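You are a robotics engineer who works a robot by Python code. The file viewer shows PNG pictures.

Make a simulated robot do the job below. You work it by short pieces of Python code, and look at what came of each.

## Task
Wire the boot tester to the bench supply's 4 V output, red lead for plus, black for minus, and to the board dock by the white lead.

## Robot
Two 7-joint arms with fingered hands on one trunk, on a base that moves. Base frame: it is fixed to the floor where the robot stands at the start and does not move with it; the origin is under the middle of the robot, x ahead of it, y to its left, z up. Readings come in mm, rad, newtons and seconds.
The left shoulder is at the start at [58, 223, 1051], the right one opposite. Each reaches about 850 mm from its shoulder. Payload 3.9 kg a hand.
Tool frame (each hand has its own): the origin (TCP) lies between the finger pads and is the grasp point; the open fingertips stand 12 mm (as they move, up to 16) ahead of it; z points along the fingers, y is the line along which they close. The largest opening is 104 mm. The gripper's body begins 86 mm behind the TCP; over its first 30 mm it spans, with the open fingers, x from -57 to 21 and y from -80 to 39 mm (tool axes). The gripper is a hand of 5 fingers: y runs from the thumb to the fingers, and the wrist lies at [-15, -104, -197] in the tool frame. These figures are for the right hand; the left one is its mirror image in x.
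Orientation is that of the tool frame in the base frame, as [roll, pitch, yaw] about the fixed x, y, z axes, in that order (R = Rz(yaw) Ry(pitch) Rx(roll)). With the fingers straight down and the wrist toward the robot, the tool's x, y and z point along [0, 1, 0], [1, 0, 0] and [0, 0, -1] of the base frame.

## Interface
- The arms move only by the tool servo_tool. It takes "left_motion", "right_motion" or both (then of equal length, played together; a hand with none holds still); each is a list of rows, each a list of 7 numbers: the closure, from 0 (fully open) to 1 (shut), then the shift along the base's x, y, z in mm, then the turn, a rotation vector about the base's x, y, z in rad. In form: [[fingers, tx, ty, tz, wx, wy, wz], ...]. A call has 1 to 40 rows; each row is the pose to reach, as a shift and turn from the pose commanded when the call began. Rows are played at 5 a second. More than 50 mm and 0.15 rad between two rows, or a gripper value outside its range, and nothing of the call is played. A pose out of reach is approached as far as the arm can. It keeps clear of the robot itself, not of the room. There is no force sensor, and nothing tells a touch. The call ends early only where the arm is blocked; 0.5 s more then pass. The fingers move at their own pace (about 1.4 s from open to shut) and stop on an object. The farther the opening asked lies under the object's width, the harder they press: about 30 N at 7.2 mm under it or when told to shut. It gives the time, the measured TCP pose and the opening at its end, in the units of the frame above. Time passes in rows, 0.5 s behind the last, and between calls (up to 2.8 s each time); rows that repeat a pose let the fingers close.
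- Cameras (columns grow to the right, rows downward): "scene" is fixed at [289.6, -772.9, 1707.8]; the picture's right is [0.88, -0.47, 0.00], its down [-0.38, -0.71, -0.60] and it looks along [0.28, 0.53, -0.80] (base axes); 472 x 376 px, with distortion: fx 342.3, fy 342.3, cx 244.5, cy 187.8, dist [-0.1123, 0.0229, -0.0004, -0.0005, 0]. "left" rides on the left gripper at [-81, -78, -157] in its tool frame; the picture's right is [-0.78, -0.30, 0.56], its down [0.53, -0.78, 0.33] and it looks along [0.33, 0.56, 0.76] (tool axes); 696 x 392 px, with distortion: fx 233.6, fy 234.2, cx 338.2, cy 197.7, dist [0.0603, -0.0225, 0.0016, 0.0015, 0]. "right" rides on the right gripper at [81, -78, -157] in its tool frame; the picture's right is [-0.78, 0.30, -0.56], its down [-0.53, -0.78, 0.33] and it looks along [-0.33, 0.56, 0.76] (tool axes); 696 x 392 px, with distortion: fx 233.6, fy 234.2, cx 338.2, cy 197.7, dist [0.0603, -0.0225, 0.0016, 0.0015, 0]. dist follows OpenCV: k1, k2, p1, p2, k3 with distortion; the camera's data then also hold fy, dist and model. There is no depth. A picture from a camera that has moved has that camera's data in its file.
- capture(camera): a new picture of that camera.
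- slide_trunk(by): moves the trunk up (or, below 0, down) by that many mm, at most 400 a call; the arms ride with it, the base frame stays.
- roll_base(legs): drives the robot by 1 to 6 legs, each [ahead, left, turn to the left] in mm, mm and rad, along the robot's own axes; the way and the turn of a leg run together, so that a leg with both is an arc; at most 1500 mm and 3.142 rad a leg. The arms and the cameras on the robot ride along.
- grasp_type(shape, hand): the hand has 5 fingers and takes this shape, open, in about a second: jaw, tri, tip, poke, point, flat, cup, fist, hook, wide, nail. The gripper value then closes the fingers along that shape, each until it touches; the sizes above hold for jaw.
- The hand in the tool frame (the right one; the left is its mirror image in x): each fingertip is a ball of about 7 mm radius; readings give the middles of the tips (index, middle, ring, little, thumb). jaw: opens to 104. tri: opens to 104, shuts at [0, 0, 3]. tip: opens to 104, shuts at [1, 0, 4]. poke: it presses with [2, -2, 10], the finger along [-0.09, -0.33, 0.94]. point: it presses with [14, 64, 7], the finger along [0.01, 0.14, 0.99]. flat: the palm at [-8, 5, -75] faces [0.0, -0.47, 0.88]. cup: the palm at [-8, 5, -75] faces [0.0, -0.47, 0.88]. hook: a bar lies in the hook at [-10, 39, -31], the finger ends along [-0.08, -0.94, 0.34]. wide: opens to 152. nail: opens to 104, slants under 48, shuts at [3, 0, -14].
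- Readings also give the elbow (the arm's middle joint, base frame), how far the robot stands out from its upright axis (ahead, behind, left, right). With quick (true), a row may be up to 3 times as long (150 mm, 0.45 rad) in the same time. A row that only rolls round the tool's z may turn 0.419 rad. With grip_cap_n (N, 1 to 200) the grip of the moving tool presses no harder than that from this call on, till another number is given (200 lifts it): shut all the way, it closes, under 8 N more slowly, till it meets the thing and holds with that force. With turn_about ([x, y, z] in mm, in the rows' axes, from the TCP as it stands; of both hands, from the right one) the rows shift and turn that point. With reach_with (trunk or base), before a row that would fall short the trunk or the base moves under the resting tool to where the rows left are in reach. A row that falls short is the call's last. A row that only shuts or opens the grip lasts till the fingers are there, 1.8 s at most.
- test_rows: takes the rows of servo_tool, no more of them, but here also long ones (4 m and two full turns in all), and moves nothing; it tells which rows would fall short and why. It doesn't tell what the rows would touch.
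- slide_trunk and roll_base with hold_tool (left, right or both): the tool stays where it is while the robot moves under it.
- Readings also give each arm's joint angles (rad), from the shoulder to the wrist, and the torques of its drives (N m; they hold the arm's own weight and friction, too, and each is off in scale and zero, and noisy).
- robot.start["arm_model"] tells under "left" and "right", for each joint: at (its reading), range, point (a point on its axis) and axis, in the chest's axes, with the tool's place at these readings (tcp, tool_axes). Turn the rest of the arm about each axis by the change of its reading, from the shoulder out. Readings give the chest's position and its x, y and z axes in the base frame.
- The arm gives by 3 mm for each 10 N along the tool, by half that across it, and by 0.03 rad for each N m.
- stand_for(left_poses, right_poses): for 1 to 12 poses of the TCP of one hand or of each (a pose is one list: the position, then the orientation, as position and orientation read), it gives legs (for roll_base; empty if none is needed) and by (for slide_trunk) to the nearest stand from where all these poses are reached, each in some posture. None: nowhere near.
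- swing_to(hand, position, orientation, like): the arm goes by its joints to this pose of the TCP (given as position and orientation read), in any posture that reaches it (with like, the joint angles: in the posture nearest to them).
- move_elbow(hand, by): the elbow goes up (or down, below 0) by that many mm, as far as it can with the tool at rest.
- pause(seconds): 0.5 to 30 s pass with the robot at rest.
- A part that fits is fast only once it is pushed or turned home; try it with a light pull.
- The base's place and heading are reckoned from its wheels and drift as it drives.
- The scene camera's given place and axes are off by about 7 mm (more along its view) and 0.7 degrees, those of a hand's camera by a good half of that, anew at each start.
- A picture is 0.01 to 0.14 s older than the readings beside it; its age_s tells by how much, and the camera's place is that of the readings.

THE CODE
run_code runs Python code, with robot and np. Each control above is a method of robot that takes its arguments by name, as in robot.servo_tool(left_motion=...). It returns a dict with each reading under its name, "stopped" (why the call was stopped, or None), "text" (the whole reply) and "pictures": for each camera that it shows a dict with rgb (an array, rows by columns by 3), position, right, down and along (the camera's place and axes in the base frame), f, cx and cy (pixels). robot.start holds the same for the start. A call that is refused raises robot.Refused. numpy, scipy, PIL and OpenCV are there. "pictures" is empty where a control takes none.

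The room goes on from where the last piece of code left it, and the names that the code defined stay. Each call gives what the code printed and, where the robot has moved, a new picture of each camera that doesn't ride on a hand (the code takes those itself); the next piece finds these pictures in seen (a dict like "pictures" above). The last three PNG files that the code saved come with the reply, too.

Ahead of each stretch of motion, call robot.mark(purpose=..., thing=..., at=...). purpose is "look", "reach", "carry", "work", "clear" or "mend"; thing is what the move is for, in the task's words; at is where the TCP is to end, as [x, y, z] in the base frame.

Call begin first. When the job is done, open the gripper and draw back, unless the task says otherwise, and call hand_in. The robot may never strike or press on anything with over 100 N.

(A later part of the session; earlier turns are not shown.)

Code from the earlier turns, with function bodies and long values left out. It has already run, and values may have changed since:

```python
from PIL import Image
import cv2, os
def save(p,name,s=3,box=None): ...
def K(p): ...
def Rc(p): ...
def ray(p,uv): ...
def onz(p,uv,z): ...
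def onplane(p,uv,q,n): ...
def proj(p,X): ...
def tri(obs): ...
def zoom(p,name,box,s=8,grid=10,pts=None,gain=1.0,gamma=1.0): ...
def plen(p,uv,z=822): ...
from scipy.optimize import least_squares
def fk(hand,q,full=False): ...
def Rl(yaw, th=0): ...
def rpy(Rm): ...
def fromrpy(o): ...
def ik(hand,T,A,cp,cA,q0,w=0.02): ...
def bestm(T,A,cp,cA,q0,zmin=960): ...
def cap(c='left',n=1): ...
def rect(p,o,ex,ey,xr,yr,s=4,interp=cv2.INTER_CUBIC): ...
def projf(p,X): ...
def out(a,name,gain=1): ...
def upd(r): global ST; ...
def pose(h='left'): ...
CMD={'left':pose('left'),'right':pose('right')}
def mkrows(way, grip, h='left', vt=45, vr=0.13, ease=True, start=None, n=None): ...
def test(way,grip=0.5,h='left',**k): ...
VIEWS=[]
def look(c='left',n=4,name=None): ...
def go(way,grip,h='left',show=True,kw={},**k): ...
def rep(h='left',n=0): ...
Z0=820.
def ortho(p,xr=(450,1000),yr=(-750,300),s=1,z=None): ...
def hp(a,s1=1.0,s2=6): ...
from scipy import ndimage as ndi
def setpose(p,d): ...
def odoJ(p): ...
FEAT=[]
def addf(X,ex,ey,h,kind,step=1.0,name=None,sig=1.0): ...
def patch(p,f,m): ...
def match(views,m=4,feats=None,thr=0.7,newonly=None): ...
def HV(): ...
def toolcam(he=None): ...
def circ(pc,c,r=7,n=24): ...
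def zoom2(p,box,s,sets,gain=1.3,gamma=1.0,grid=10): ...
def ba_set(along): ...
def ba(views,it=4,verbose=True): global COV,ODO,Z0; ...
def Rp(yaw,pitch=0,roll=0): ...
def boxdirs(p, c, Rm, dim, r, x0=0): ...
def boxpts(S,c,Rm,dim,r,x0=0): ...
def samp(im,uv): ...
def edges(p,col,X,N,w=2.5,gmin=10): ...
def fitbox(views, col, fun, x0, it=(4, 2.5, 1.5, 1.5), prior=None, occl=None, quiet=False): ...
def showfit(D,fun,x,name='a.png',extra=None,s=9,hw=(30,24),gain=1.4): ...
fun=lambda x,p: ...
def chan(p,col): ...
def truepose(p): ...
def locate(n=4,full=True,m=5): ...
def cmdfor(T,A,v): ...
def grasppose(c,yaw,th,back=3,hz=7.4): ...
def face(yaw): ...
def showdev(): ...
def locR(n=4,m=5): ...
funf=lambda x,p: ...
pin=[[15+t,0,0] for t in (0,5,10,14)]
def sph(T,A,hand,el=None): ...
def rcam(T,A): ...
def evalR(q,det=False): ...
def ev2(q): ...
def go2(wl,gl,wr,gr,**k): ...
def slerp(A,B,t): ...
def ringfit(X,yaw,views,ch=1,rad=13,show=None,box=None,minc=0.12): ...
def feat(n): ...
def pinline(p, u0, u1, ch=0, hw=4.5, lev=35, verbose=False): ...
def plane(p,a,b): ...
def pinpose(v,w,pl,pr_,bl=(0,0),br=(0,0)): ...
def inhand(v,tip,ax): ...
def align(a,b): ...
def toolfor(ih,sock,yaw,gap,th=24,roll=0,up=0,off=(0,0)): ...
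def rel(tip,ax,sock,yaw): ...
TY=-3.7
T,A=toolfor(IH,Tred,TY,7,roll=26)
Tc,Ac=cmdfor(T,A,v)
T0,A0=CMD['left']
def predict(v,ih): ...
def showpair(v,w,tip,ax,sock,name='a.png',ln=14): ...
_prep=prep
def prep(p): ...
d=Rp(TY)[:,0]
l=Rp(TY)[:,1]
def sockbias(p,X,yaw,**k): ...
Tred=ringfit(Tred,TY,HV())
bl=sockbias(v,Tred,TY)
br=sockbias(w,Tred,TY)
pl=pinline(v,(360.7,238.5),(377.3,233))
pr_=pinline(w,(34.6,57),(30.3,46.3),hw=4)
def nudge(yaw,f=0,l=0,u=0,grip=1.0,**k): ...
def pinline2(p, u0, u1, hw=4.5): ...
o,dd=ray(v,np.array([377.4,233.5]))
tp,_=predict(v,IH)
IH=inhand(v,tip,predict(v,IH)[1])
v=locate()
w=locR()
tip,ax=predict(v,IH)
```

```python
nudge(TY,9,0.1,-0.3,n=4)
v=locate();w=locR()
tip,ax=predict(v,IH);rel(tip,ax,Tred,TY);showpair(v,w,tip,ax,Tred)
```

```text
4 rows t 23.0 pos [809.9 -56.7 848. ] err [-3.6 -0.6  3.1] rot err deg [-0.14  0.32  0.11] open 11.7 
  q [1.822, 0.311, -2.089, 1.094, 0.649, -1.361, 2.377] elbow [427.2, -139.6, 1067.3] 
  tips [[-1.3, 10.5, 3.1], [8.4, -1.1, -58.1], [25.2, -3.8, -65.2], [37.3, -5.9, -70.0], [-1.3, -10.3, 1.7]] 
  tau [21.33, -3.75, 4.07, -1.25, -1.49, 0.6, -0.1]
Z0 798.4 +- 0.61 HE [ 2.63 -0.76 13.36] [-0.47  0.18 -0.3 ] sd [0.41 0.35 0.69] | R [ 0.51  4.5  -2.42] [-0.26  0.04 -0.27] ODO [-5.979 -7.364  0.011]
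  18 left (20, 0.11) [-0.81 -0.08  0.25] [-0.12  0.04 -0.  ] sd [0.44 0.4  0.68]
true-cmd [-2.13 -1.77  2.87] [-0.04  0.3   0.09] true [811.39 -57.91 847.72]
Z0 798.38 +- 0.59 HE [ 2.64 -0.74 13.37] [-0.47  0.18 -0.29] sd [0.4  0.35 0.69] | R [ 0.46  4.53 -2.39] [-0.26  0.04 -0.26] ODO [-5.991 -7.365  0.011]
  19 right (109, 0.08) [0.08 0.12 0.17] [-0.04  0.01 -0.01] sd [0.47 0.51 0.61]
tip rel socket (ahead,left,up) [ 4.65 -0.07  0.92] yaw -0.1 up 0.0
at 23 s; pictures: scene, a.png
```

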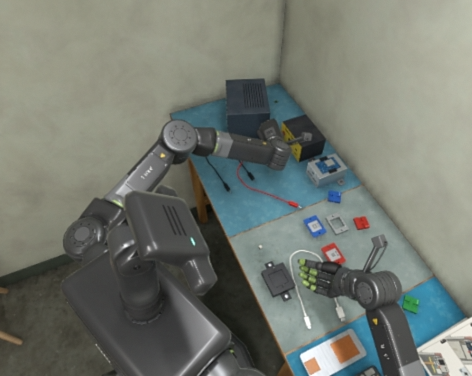

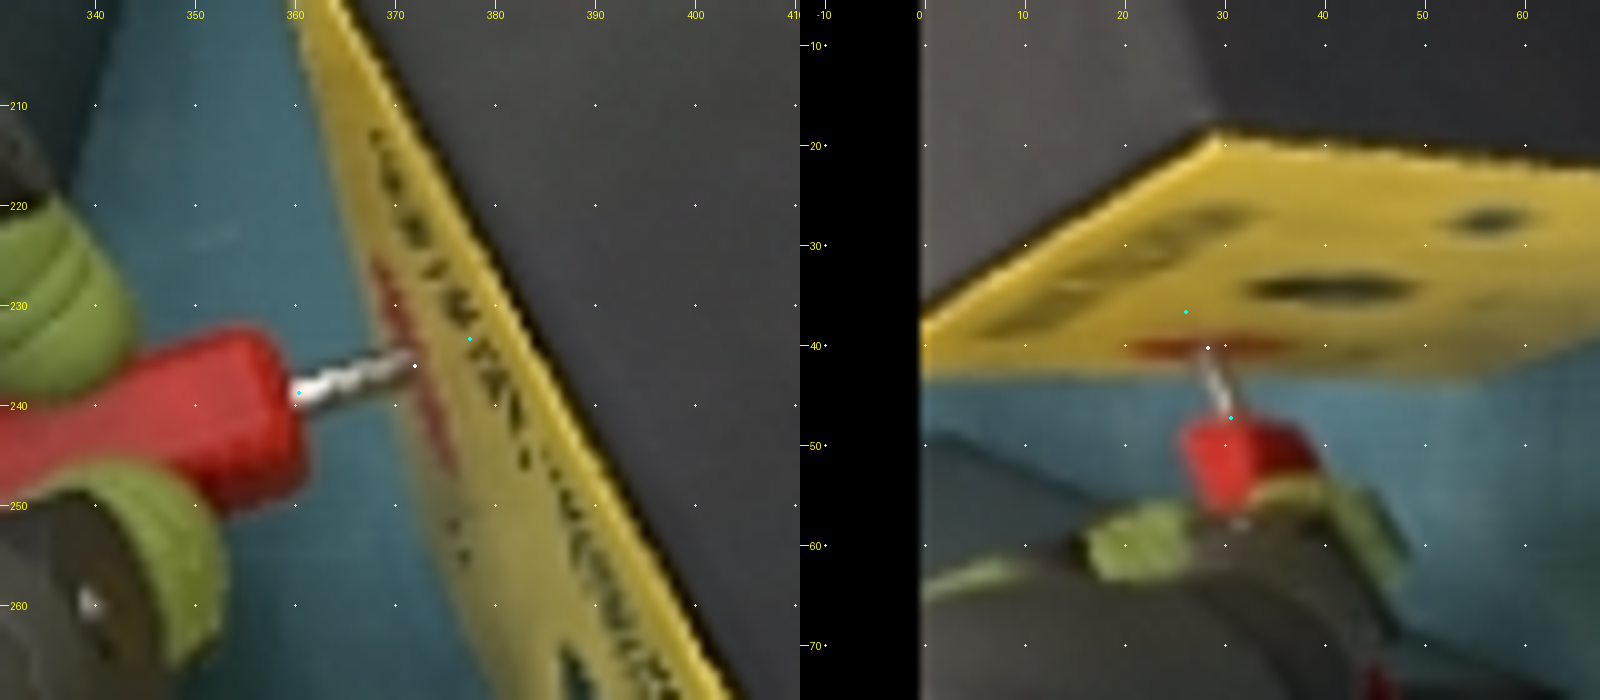

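```python
nudge(TY,11.5,0,-0.9,n=5)
v=locate();w=locR()
tip,ax=predict(v,IH);rel(tip,ax,Tred,TY);showpair(v,w,tip-8*ax,ax,Tred,ln=6)
save(v,'l.png',2)
```

```text
5 rows t 24.5 pos [817.9 -56.7 847.4] err [-7.1  0.2  3.4] rot err deg [0.03 0.34 0.41] open 11.7 
  q [1.803, 0.276, -2.077, 1.019, 0.654, -1.34, 2.347] elbow [440.6, -153.2, 1059.1] 
  tips [[-1.3, 10.5, 3.1], [8.4, -1.1, -58.1], [25.2, -3.8, -65.2], [37.3, -5.9, -70.0], [2.1, -10.6, 1.3]] 
  tau [23.19, -5.22, 4.29, -0.56, -2.05, 2.46, 0.23]
Z0 798.31 +- 0.58 HE [ 2.63 -0.84 13.32] [-0.47  0.17 -0.29] sd [0.4  0.34 0.66] | R [ 0.51  4.56 -2.44] [-0.26  0.04 -0.25] ODO [-6.074 -7.151  0.011]
  20 left (22, 0.12) [-0.33 -0.69  0.74] [0.   0.04 0.11] sd [0.43 0.37 0.65]
true-cmd [-5.67 -0.85  3.94] [0.01 0.35 0.42] true [819.33 -57.74 847.9 ]
Z0 798.47 +- 0.57 HE [ 2.48 -0.85 13.24] [-0.48  0.17 -0.29] sd [0.39 0.34 0.66] | R [ 0.34  4.44 -2.61] [-0.25  0.05 -0.25] ODO [-6.131 -7.318  0.011]
  21 right (98, 0.1) [1.71 0.35 0.05] [-0.07 -0.06 -0.02] sd [0.46 0.5  0.58]
tip rel socket (ahead,left,up) [12.47  0.78  1.14] yaw 0.2 up -0.0
at 25 s; pictures: scene, a.png, l.png
```

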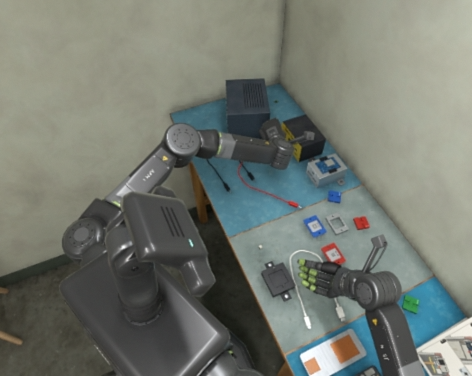

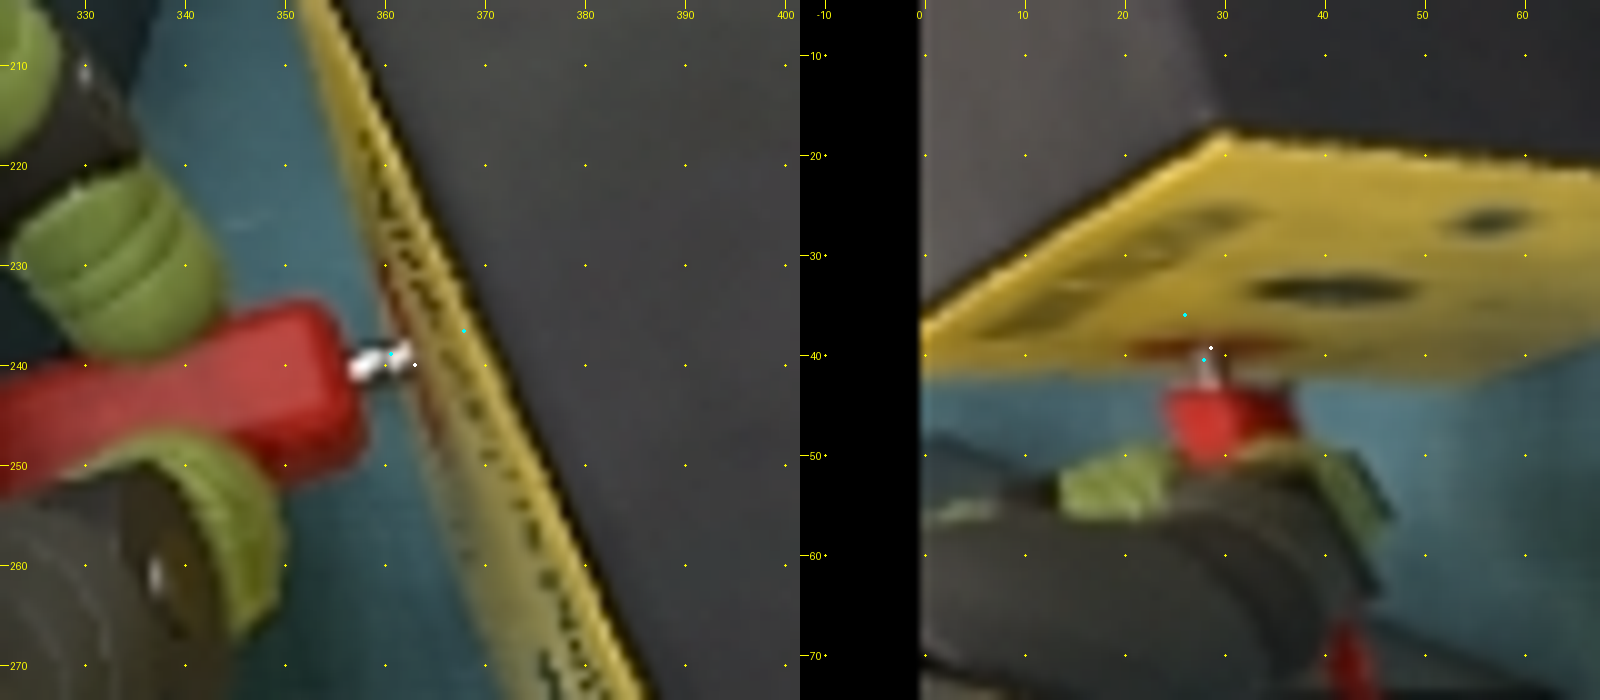

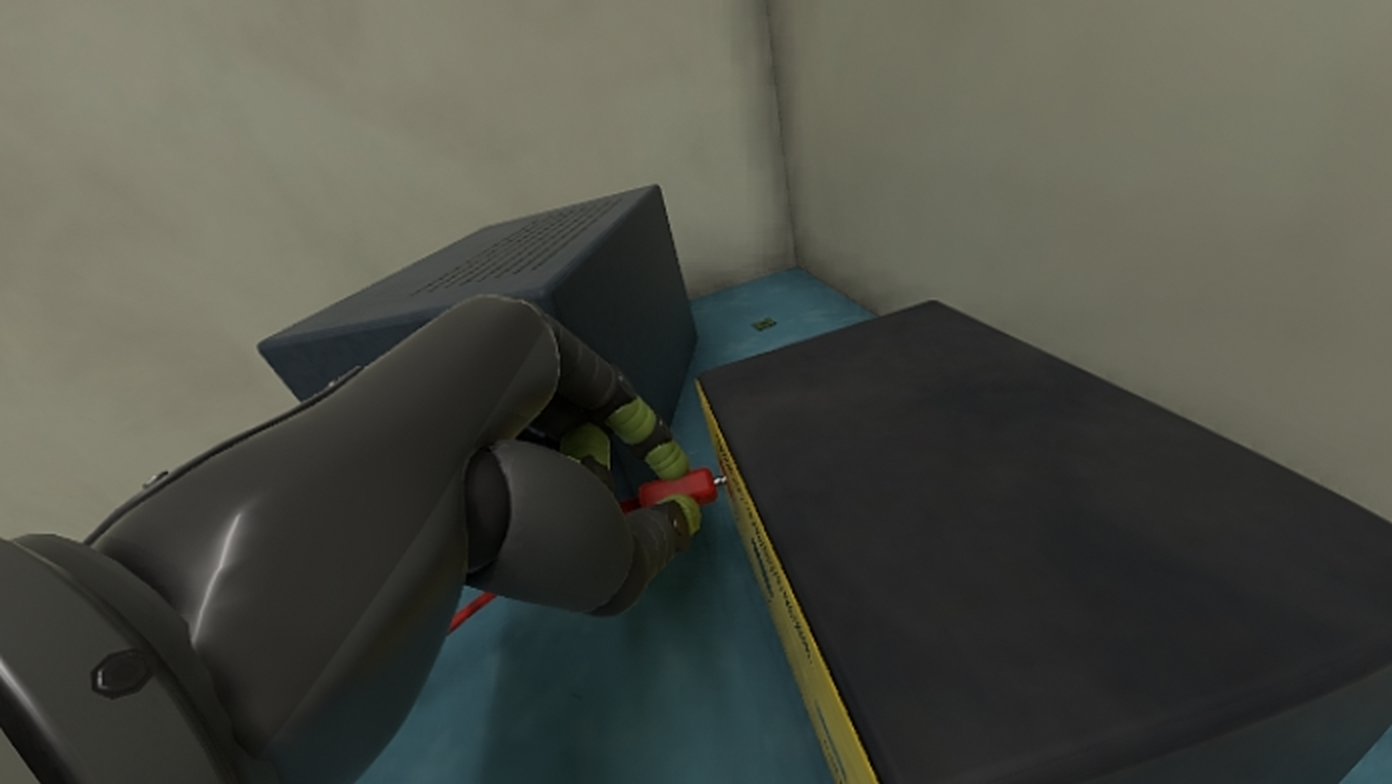

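```python
nudge(TY,4.5,-0.9,-1.6,n=3)
v=locate();w=locR()
tip,ax=predict(v,IH);rel(tip,ax,Tred,TY);showpair(v,w,tip-12*ax,ax,Tred,ln=2)
```

```text
3 rows t 25.3 pos [820.8 -57.7 847.1] err [-8.6  0.4  4.7] rot err deg [0.12 0.25 0.46] open 11.7 
  q [1.799, 0.253, -2.098, 0.983, 0.674, -1.323, 2.349] elbow [438.8, -153.8, 1058.8] 
  tips [[-1.3, 10.5, 3.1], [8.4, -1.1, -58.1], [25.2, -3.8, -65.2], [37.3, -5.9, -70.0], [1.7, -10.6, 1.1]] 
  tau [21.23, -5.82, 4.45, -1.3, -1.88, 2.66, 0.19]
Z0 798.28 +- 0.56 HE [ 2.47 -0.93 13.44] [-0.48  0.17 -0.29] sd [0.39 0.33 0.64] | R [ 0.28  4.33 -2.45] [-0.25  0.05 -0.25] ODO [-6.333 -7.256  0.011]
  22 left (19, 0.11) [0.12 0.1  0.87] [-0.05  0.04 -0.07] sd [0.42 0.36 0.63]
true-cmd [-6.03 -0.76  5.41] [0.1  0.31 0.5 ] true [823.41 -58.83 847.77]
Z0 798.38 +- 0.55 HE [ 2.39 -0.93 13.41] [-0.48  0.17 -0.29] sd [0.38 0.33 0.64] | R [ 0.17  4.27 -2.5 ] [-0.24  0.05 -0.25] ODO [-6.344 -7.305  0.011]
  23 right (102, 0.07) [ 1.35  0.36 -0.1 ] [-0.06 -0.07 -0.03] sd [0.46 0.49 0.56]
tip rel socket (ahead,left,up) [16.61  0.03  1.02] yaw 0.3 up -0.0
at 25 s; pictures: scene, a.png
```

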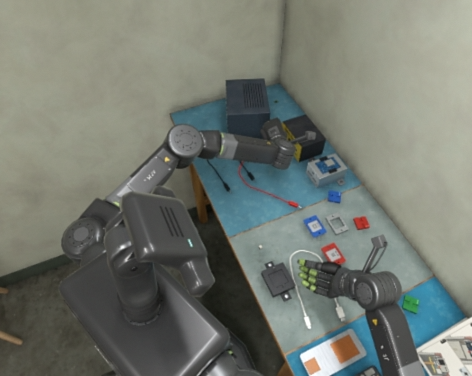

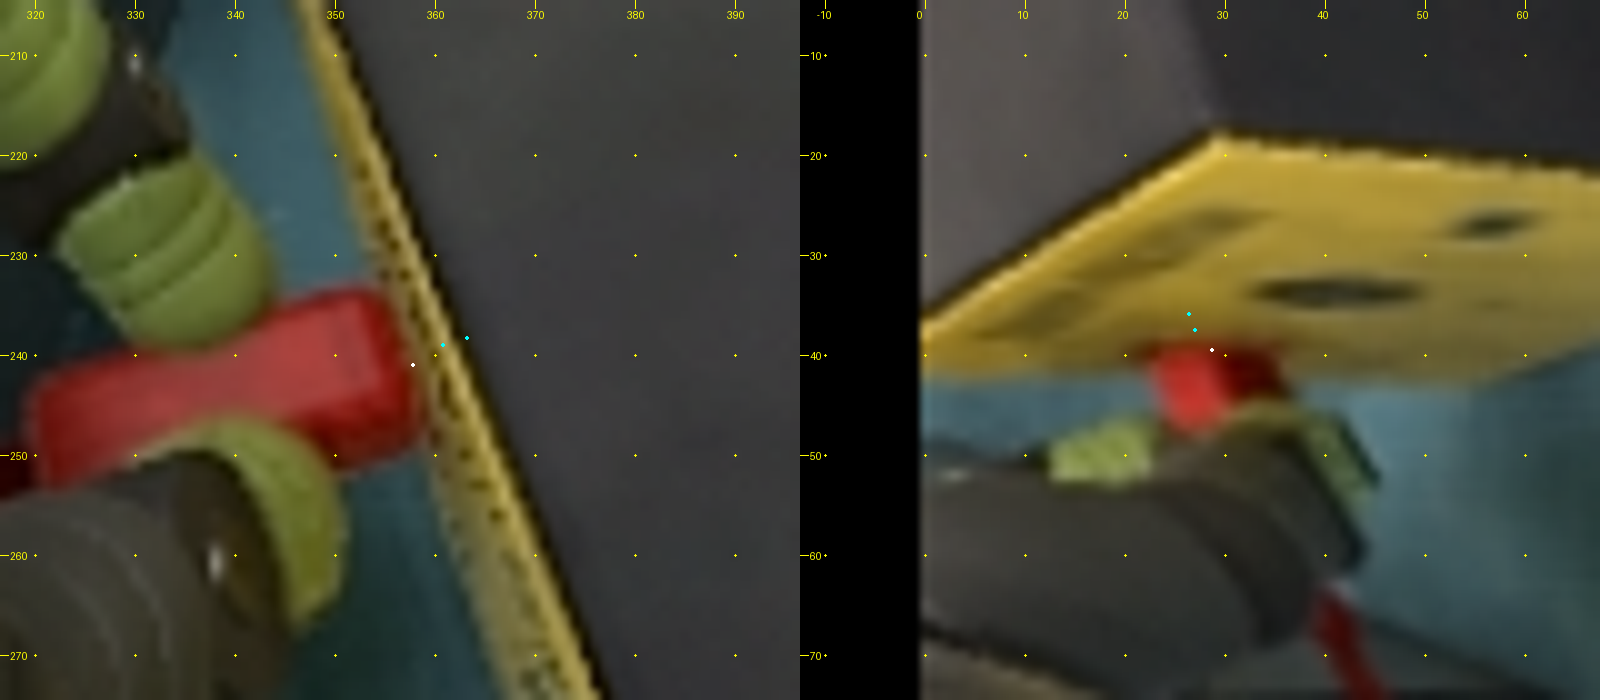

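```python
T0,A0=CMD['left'];M=Rp(TY)
def rowsto(P,g):
    T0,A0=CMD['left'];rows=[[float(gg)]+[float(x) for x in (np.array(p)-T0)]+[0,0,0] for p,gg in zip(P,g)]
    r=upd(robot.servo_tool(left_motion=rows));CMD['left']=(np.array(P[-1],float),A0)
    if r['stopped']:print('STOPPED',r['stopped'])
    rep('left',len(rows))
rowsto([T0+M@[1.8,0,-0.2],T0+M@[1.8,0,-.2],T0+M@[-4,0,1.2],T0+M@[-9,0.5,2.6]],[1]*4)
v=locate();w=locR()
tip,ax=predict(v,IH);rel(tip,ax,Tred,TY);showpair(v,w,tip-12*ax,ax,Tred,ln=2)
```

```text
4 rows t 26.6 pos [821.8 -57.  847.6] err [ 1.3 -0.   2.6] rot err deg [-0.   -0.01 -0.08] open 11.6 
  q [1.81, 0.278, -2.094, 1.031, 0.658, -1.333, 2.367] elbow [437.6, -148.5, 1062.8] 
  tips [[-1.3, 10.5, 3.1], [8.4, -1.1, -58.1], [25.2, -3.8, -65.2], [37.3, -5.9, -70.0], [1.7, -10.6, 1.1]] 
  tau [19.85, -2.3, 2.81, -0.3, -0.52, -0.18, -0.24]
Z0 798.48 +- 0.54 HE [ 2.33 -0.88 13.29] [-0.49  0.18 -0.3 ] sd [0.38 0.32 0.62] | R [ 0.21  4.3  -2.61] [-0.23  0.05 -0.26] ODO [-6.357 -7.456  0.011]
  24 left (21, 0.1) [ 0.11 -0.52 -0.64] [-0.07 -0.   -0.01] sd [0.41 0.34 0.62]
true-cmd [ 1.92 -2.27  2.71] [ 0.01  0.08 -0.04] true [822.4  -59.26 847.66]
Z0 798.51 +- 0.54 HE [ 2.26 -0.9  13.27] [-0.49  0.18 -0.3 ] sd [0.38 0.32 0.62] | R [ 0.27  4.31 -2.74] [-0.24  0.04 -0.26] ODO [-6.385 -7.443  0.011]
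  25 right (106, 0.1) [ 0.6  -0.83  0.37] [ 0.11  0.01 -0.  ] sd [0.46 0.48 0.55]
tip rel socket (ahead,left,up) [15.73 -0.76  1.02] yaw -0.3 up 0.2
at 27 s; pictures: scene, a.png
```

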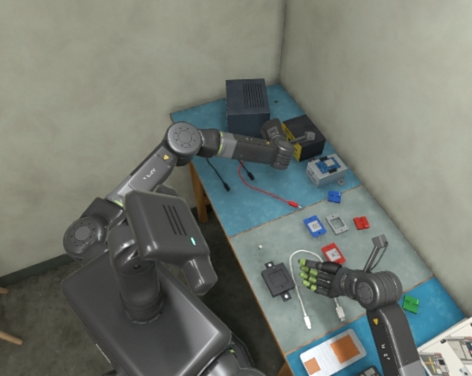

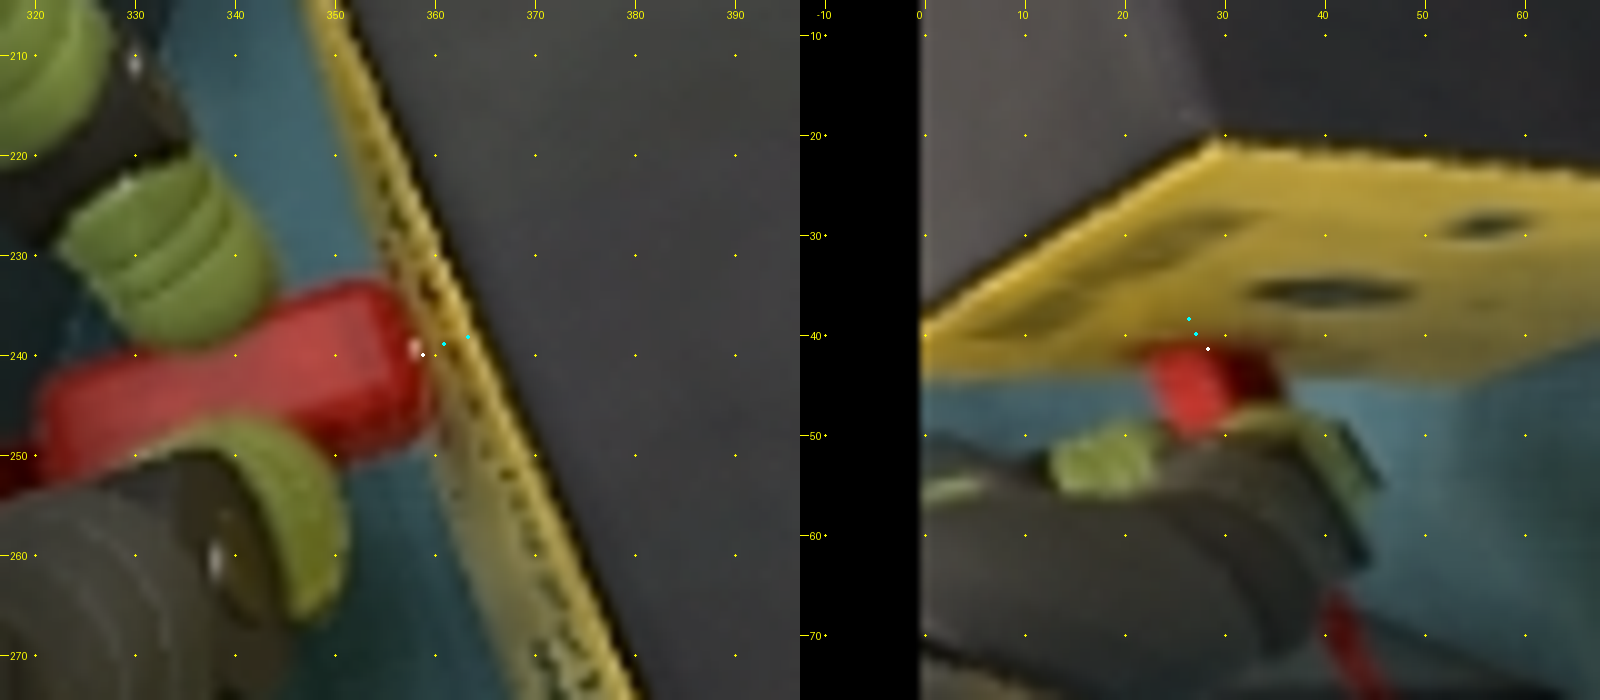

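```python
def chan(p,col):
    key='c3'+col
    if key not in p:
        a=np.clip(np.asarray(p['rgb'],np.float32),0,255)
        if col=='red': x=-(a[...,1]+a[...,2])/2
        elif col=='black': x=-(a[...,1]+a[...,2])/2
        else: x=a[...,0]
        p[key]=x.astype(np.float32)
    return p[key]
edges.__defaults__=(2.5,6)
DIMB=np.array([29.6,11.6,11.6])
c0=onz(w,(204,102),Z0+6);t0_=onz(w,(209.5,83),Z0+6);print(c0,t0_,np.degrees(np.arctan2(*(t0_-c0)[[1,0]])))
xR2,D=fitbox([w],'red',funf,[c0[0],c0[1],np.degrees(np.arctan2(*(t0_-c0)[[1,0]]))]);print(xR2)
showfit(D,funf,xR2,'a.png',pin)
save(w,'r.png',2)
test([([810,-80,890],CMD['left'][1]),([760,-190,920],Rl(-10,24)),([xR2[0]-4,xR2[1],850],Rl(xR2[2],22)),([xR2[0]-4,xR2[1],809],Rl(xR2[2],22))],0.76)
```

```text
[ 719.45  -316.323  804.507] [ 739.348 -337.137  804.507] -46.28859660926945
n [39] med 0.37 sd [0.17 0.32 0.81]
[ 719.658 -313.511  -55.651]
19 rows: every row is in reach
left fingertips at the last pose, as now bent (base frame): [[724.0, -310.0, 809.0], [696.0, -291.0, 861.0], [685.0, -277.0, 862.0], [676.0, -268.0, 863.0], [706.0, -320.0, 810.0]]
at 27 s; pictures: scene, a.png, r.png
```

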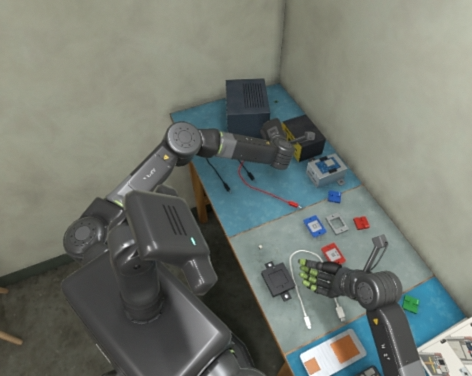

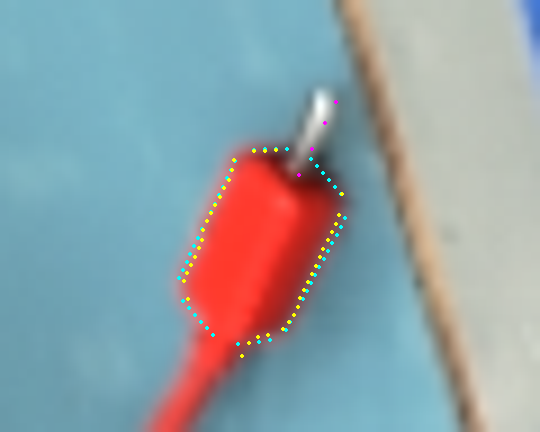

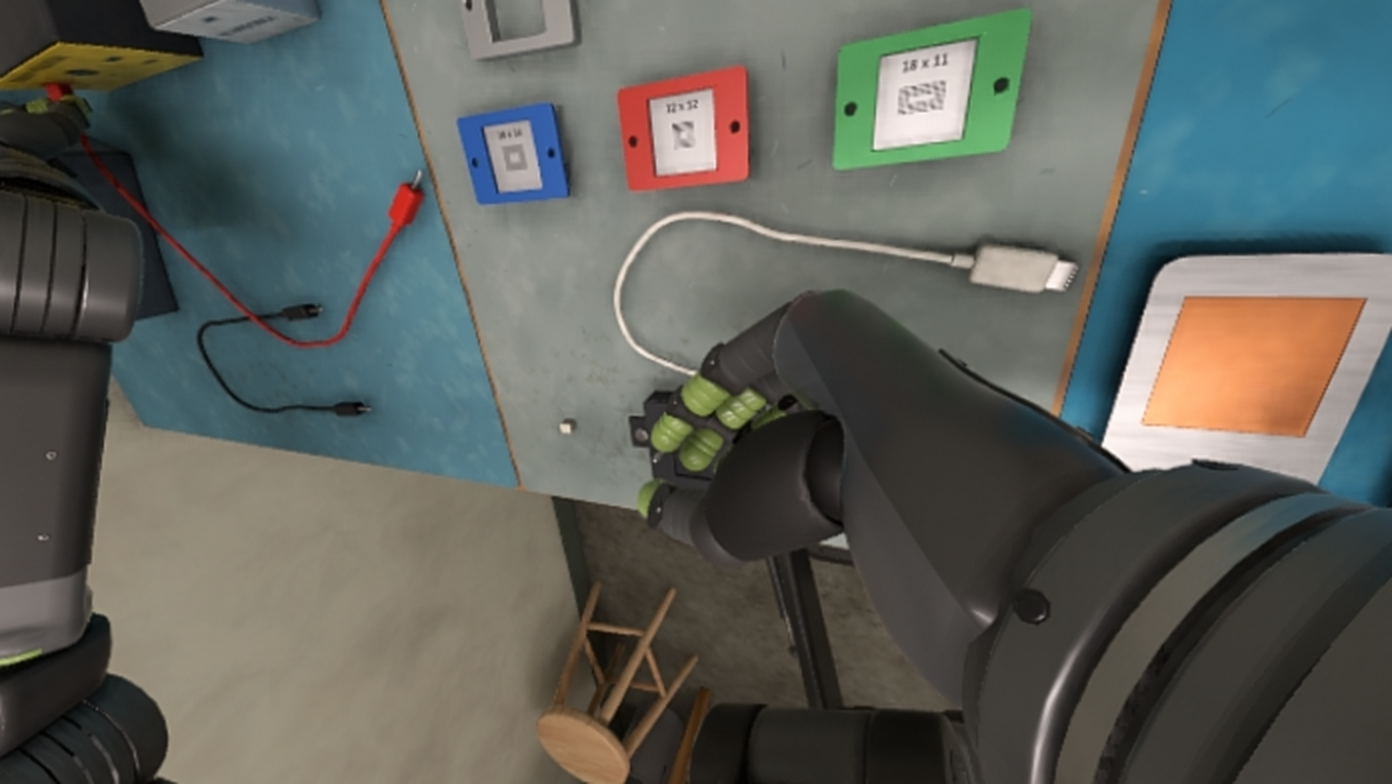

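```python
T0,A0=CMD['left']
robot.mark(purpose='clear',thing='red lead',at=[808,-80,888])
rowsto([T0+[1,-0.5,0],T0+[1,-1,0]],[0.85,0.76])
go([(T0+[-4,-9,14],A0),(T0+[-16,-28,40],A0)],0.76,vt=22)
v=locate();w=locR();showpair(v,w,Tred-3*Rp(TY)[:,0],Rp(TY)[:,0],Tred,ln=27)
```

```text
2 rows t 28.0 pos [820.9 -59.  847.7] err [-0.6 -1.   2.7] rot err deg [-0.15  0.26  0.06] open 28.0 
  q [1.81, 0.276, -2.093, 1.031, 0.661, -1.335, 2.363] elbow [434.3, -148.9, 1065.6] 
  tips [[0.3, 17.7, 3.1], [8.1, -4.7, -51.4], [24.5, -8.0, -57.6], [36.5, -9.9, -63.1], [-0.5, -21.0, 2.7]] 
  tau [21.59, -2.11, 3.09, -1.42, -1.15, 0.07, -0.13]
3 rows t 29.2 pos [804.6 -85.  887.8] err [ 0.1 -0.   2.8] rot err deg [-0.03  0.29  0.16] open 24.4 
  q [1.911, 0.309, -2.08, 1.211, 0.7, -1.456, 2.375] elbow [425.2, -142.7, 1096.4] 
  tips [[0.6, 19.6, 3.7], [8.3, -4.9, -48.5], [24.8, -8.1, -55.1], [35.4, -8.0, -61.5], [-0.5, -21.0, 2.7]] 
  tau [20.11, -3.11, 3.66, -1.15, -1.08, 0.1, -0.14]
Z0 798.54 +- 0.53 HE [ 2.27 -0.85 13.29] [-0.49  0.18 -0.3 ] sd [0.38 0.32 0.61] | R [ 0.25  4.3  -2.72] [-0.24  0.04 -0.26] ODO [-6.349 -7.524  0.011]
  26 left (31, 0.14) [ 0.32  0.28 -0.33] [-0.03  0.    0.02] sd [0.41 0.34 0.6 ]
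true-cmd [-0.13 -1.73  2.15] [0.04 0.19 0.01] true [804.35 -86.72 887.11]
Z0 798.53 +- 0.52 HE [ 2.21 -0.86 13.31] [-0.49  0.18 -0.3 ] sd [0.38 0.32 0.61] | R [ 0.29  4.32 -2.84] [-0.25  0.03 -0.26] ODO [-6.384 -7.444  0.011]
  27 right (107, 0.08) [ 0.47 -0.82  0.63] [ 0.09 -0.01  0.01] sd [0.45 0.47 0.54]
at 29 s; pictures: scene, a.png
```

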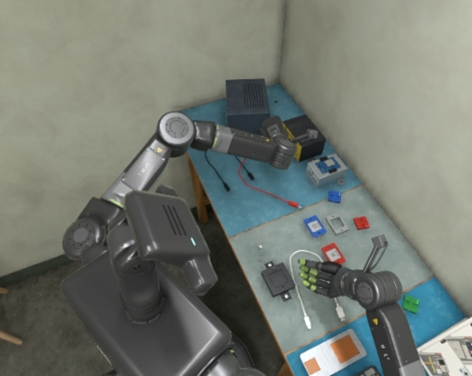

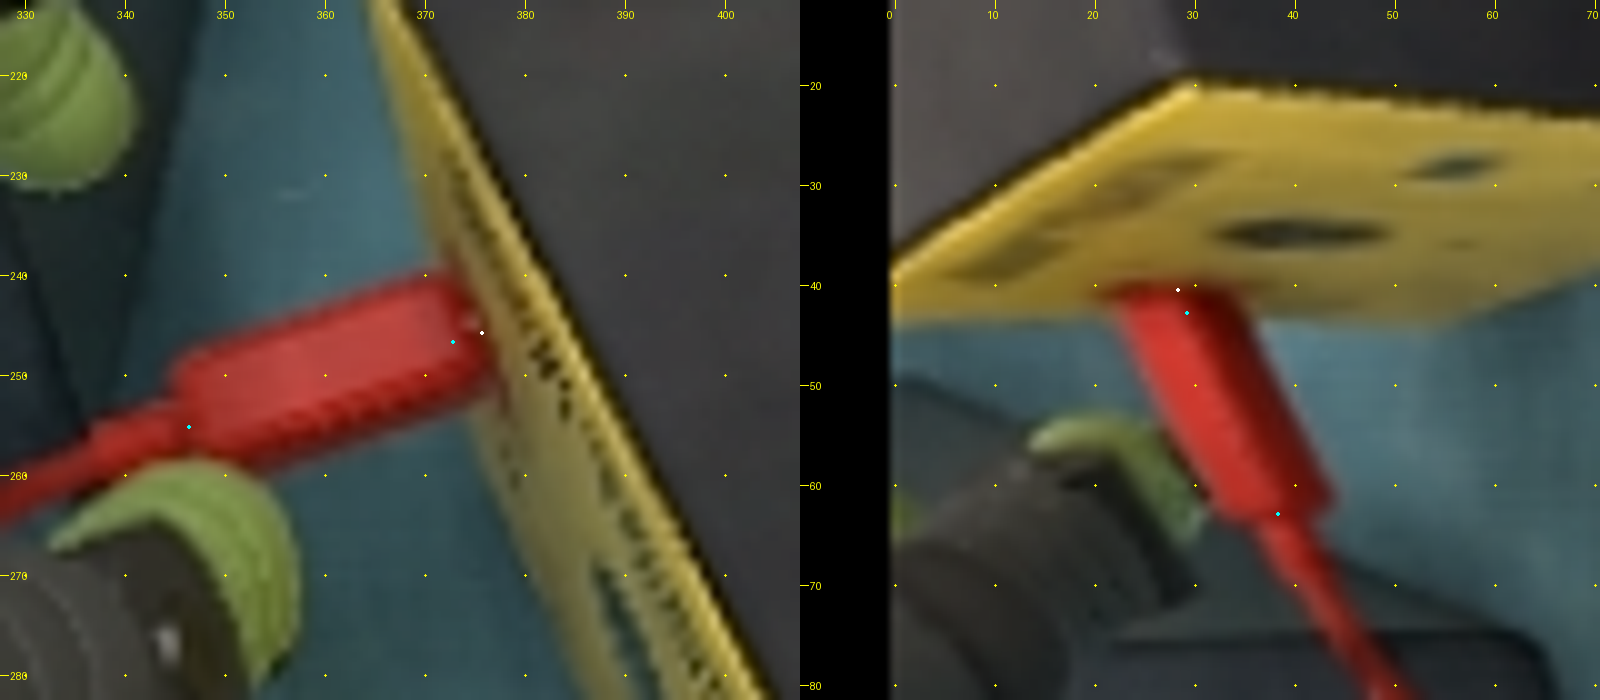

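```python
c0=onz(w,(204,102),Z0+6)
xR2,D=fitbox([w],'red',funf,xR2);print(xR2)
T,A=grasppose(xR2,-50,24);robot.mark(purpose='reach',thing='red lead',at=T.round().tolist())
Tc,Ac=cmdfor(T+[0,0,30],A,v)
go([([755,-195,905],slerp(CMD['left'][1],Ac,0.55)),(Tc,Ac)],0.76)
v=locate();w=locR()
fun6=lambda x,p:(np.array([x[0],x[1],Z0+x[2]]),Rp(x[3],x[4],x[5]),DIMB,2.0)
x,D=fitbox([v,w],'red',fun6,[xR2[0],xR2[1],6,-50,0,0]);print(x)
showfit(D,fun6,x,'a.png',pin);save(v,'l.png',2)
```

```text
n [38] med 0.35 sd [0.13 0.3  0.59]
[ 719.842 -313.756  -55.971]
9 rows t 31.4 pos [ 716.9 -313.2  839. ] err [-0.4 -4.2  1.8] rot err deg [ 0.25 -0.08 -0.17] open 24.4 
  q [1.955, 0.522, -1.955, 1.838, 0.88, -1.038, 2.103] elbow [381.2, -88.5, 1103.2] 
  tips [[0.0, 19.3, 3.8], [8.3, -4.9, -48.5], [24.8, -8.1, -55.1], [35.4, -8.0, -61.5], [-0.5, -21.0, 2.7]] 
  tau [16.59, -2.62, 5.4, 0.52, -0.97, 0.5, -0.02]
Z0 798.6 +- 0.5 HE [ 2.15 -0.84 13.14] [-0.48  0.19 -0.29] sd [0.34 0.31 0.56] | R [ 0.39  4.4  -2.91] [-0.25  0.03 -0.26] ODO [-6.305 -7.434  0.011]
  28 left (90, 0.13) [-0.22  0.22  0.63] [-0.01 -0.    0.02] sd [0.32 0.32 0.54]
true-cmd [-0.75 -3.58  1.78] [ 0.24 -0.09 -0.19] true [ 716.59 -312.55  838.96]
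Z0 798.74 +- 0.5 HE [ 2.14 -0.9  13.03] [-0.48  0.18 -0.29] sd [0.34 0.31 0.56] | R [ 0.44  4.32 -2.96] [-0.25  0.03 -0.26] ODO [-6.302 -7.464  0.011]
  29 right (88, 0.1) [ 0.77 -0.37 -0.95] [-0.04  0.04  0.02] sd [0.43 0.44 0.51]
n [46, 39] med 0.19 sd [0.14 0.17 0.27 0.88 1.7  1.39]
[ 719.877 -314.234    6.034  -55.8     -5.675    7.861]
at 31 s; pictures: scene, a.png, l.png
```

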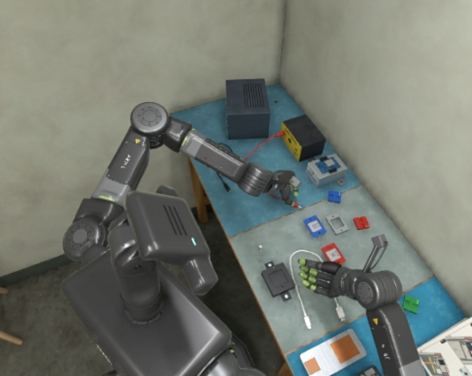

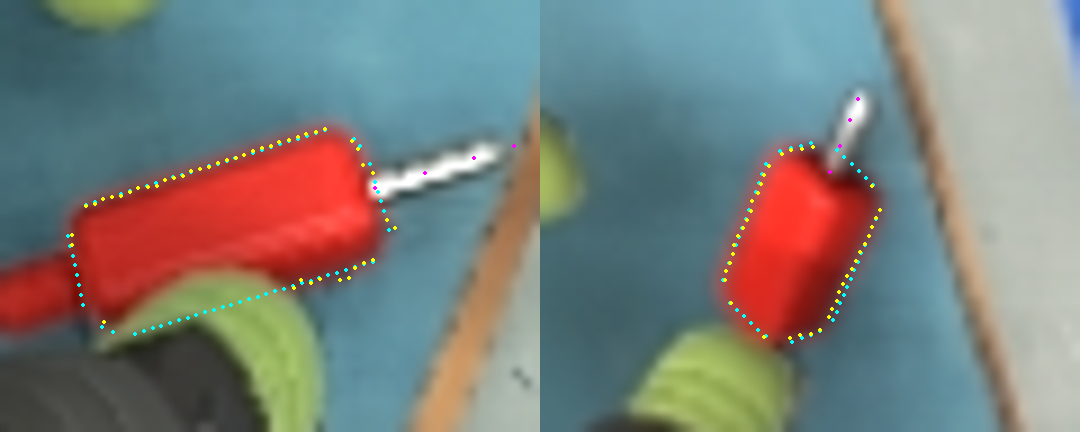

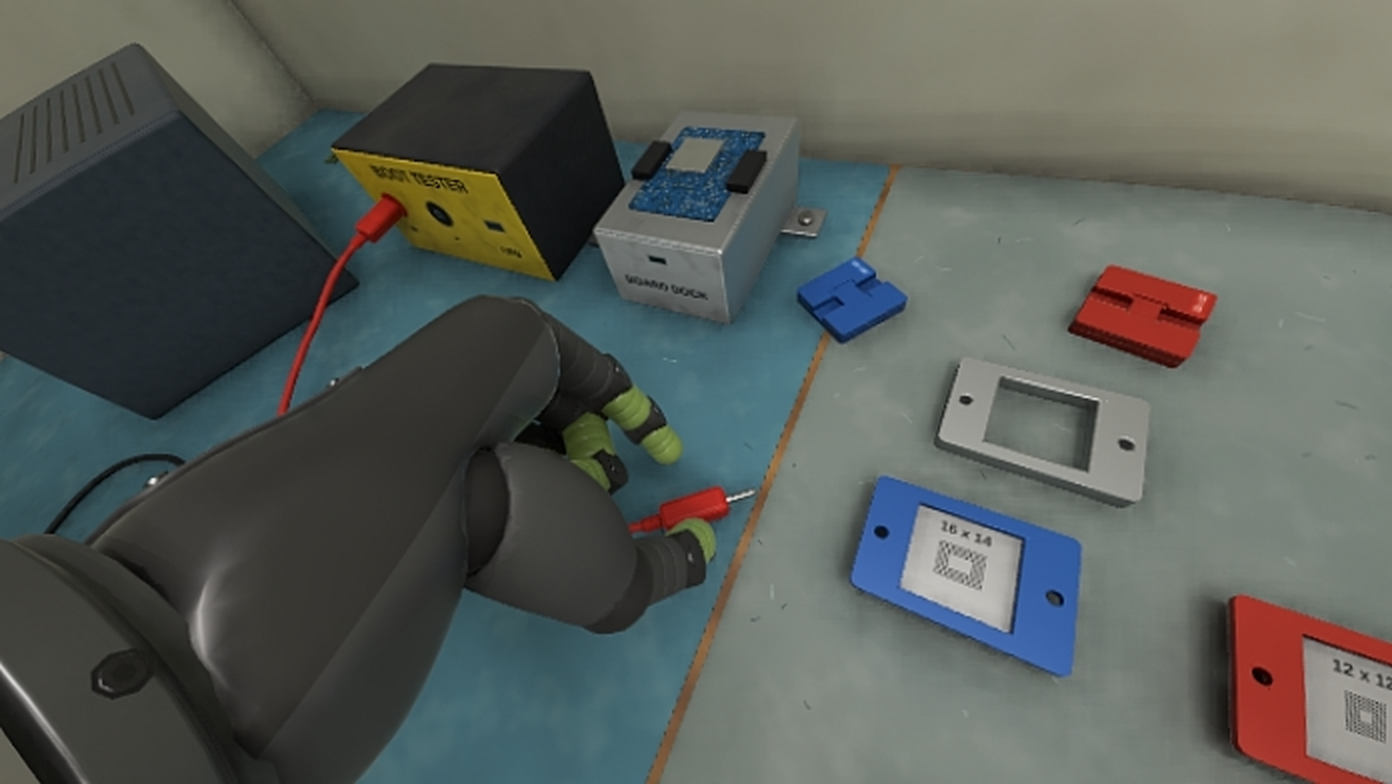

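```python
xR2,D=fitbox([v,w],'red',funf,[x[0],x[1],x[3]]);print(xR2)
T,A=grasppose(xR2,xR2[2]-0.5,24,back=3.5,hz=7.6);print(T)
Tc,Ac=cmdfor(T,A,v)
go([(Tc,Ac)],0.76,vt=10)
v=locate()
def tipsrel(v,x):
    Tt,At=truepose(v);M=Rp(x[2]);print('tips rel plug (ahead,left,height)',[(M.T@(Tt+At@t-[x[0],x[1],Z0])).round(1) for t in v['tips'][[0,4]]])
tipsrel(v,xR2)
zoom2(v,(295,200,390,300),8,[]).save('a.png')
```

```text
n [46, 40] med 0.22 sd [0.11 0.14 0.34]
[ 719.693 -314.301  -52.764]
[ 716.967 -310.648  809.699]
3 rows t 32.5 pos [ 716.9 -307.8  813. ] err [-0.8 -0.8  5.1] rot err deg [ 0.07 -0.26  0.29] open 24.3 
  q [1.895, 0.538, -1.967, 1.812, 0.829, -0.97, 2.066] elbow [382.7, -84.0, 1084.3] 
  tips [[0.0, 19.3, 3.8], [8.3, -4.9, -48.5], [24.8, -8.1, -55.1], [35.4, -8.0, -61.5], [-0.5, -21.0, 2.7]] 
  tau [14.18, -3.83, 3.1, 1.02, -0.23, 0.51, -0.25]
Z0 798.84 +- 0.49 HE [ 1.98 -0.82 12.82] [-0.48  0.19 -0.3 ] sd [0.31 0.3  0.53] | R [ 0.61  4.54 -3.15] [-0.25  0.04 -0.26] ODO [-6.304 -7.494  0.01 ]
  30 left (86, 0.19) [-0.11  0.9   0.25] [ 0.   -0.03  0.01] sd [0.31 0.31 0.5 ]
true-cmd [-0.78 -1.66  5.26] [ 0.2  -0.19  0.25] true [ 716.92 -308.69  813.18]
tips rel plug (ahead,left,height) [array([-4.6, 20.5, 10.9]), array([ -4.6, -19.8,  12.1])]
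at 33 s; pictures: scene, a.png
```

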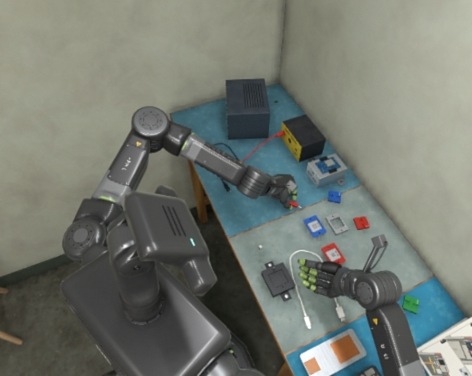

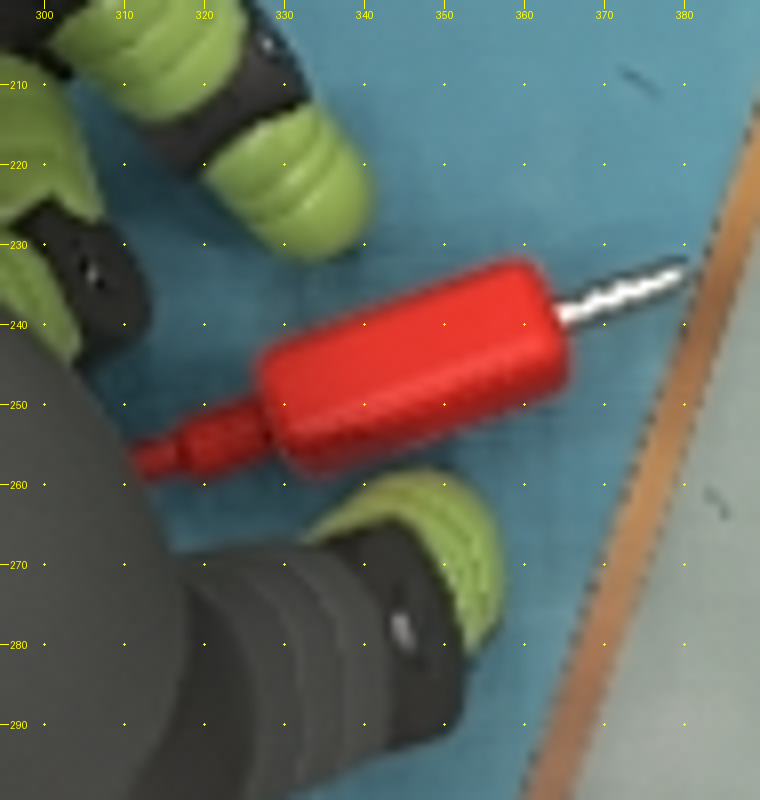

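```python
w=locR()
Tt,At=truepose(v)
sets=[(circ(w,Tt+At@v['tips'][i]),c) for i,c in ((0,(255,0,255)),(4,(0,255,255)),(1,(255,255,0)),(2,(255,255,0)),(3,(255,255,0)))]
sets.append((projf(w,[np.r_[(Tt+At@v['tips'][i])[:2],Z0] for i in (0,4)]),(255,255,255)))
a=zoom2(w,(120,55,240,175),8,sets,gain=1.5,gamma=.8);b=zoom2(w,(120,55,240,175),8,[],gain=1.5,gamma=.8,grid=0)
Image.fromarray(np.hstack([np.array(a),np.array(b)])).save('a.png')
```

```text
Z0 798.92 +- 0.49 HE [ 1.97 -0.88 12.76] [-0.48  0.18 -0.3 ] sd [0.31 0.3  0.53] | R [ 0.65  4.49 -3.17] [-0.25  0.04 -0.26] ODO [-6.328 -7.512  0.01 ]
  31 right (87, 0.08) [ 0.33 -0.19 -0.7 ] [-0.03 -0.    0.01] sd [0.41 0.42 0.49]
at 33 s; pictures: a.png
```

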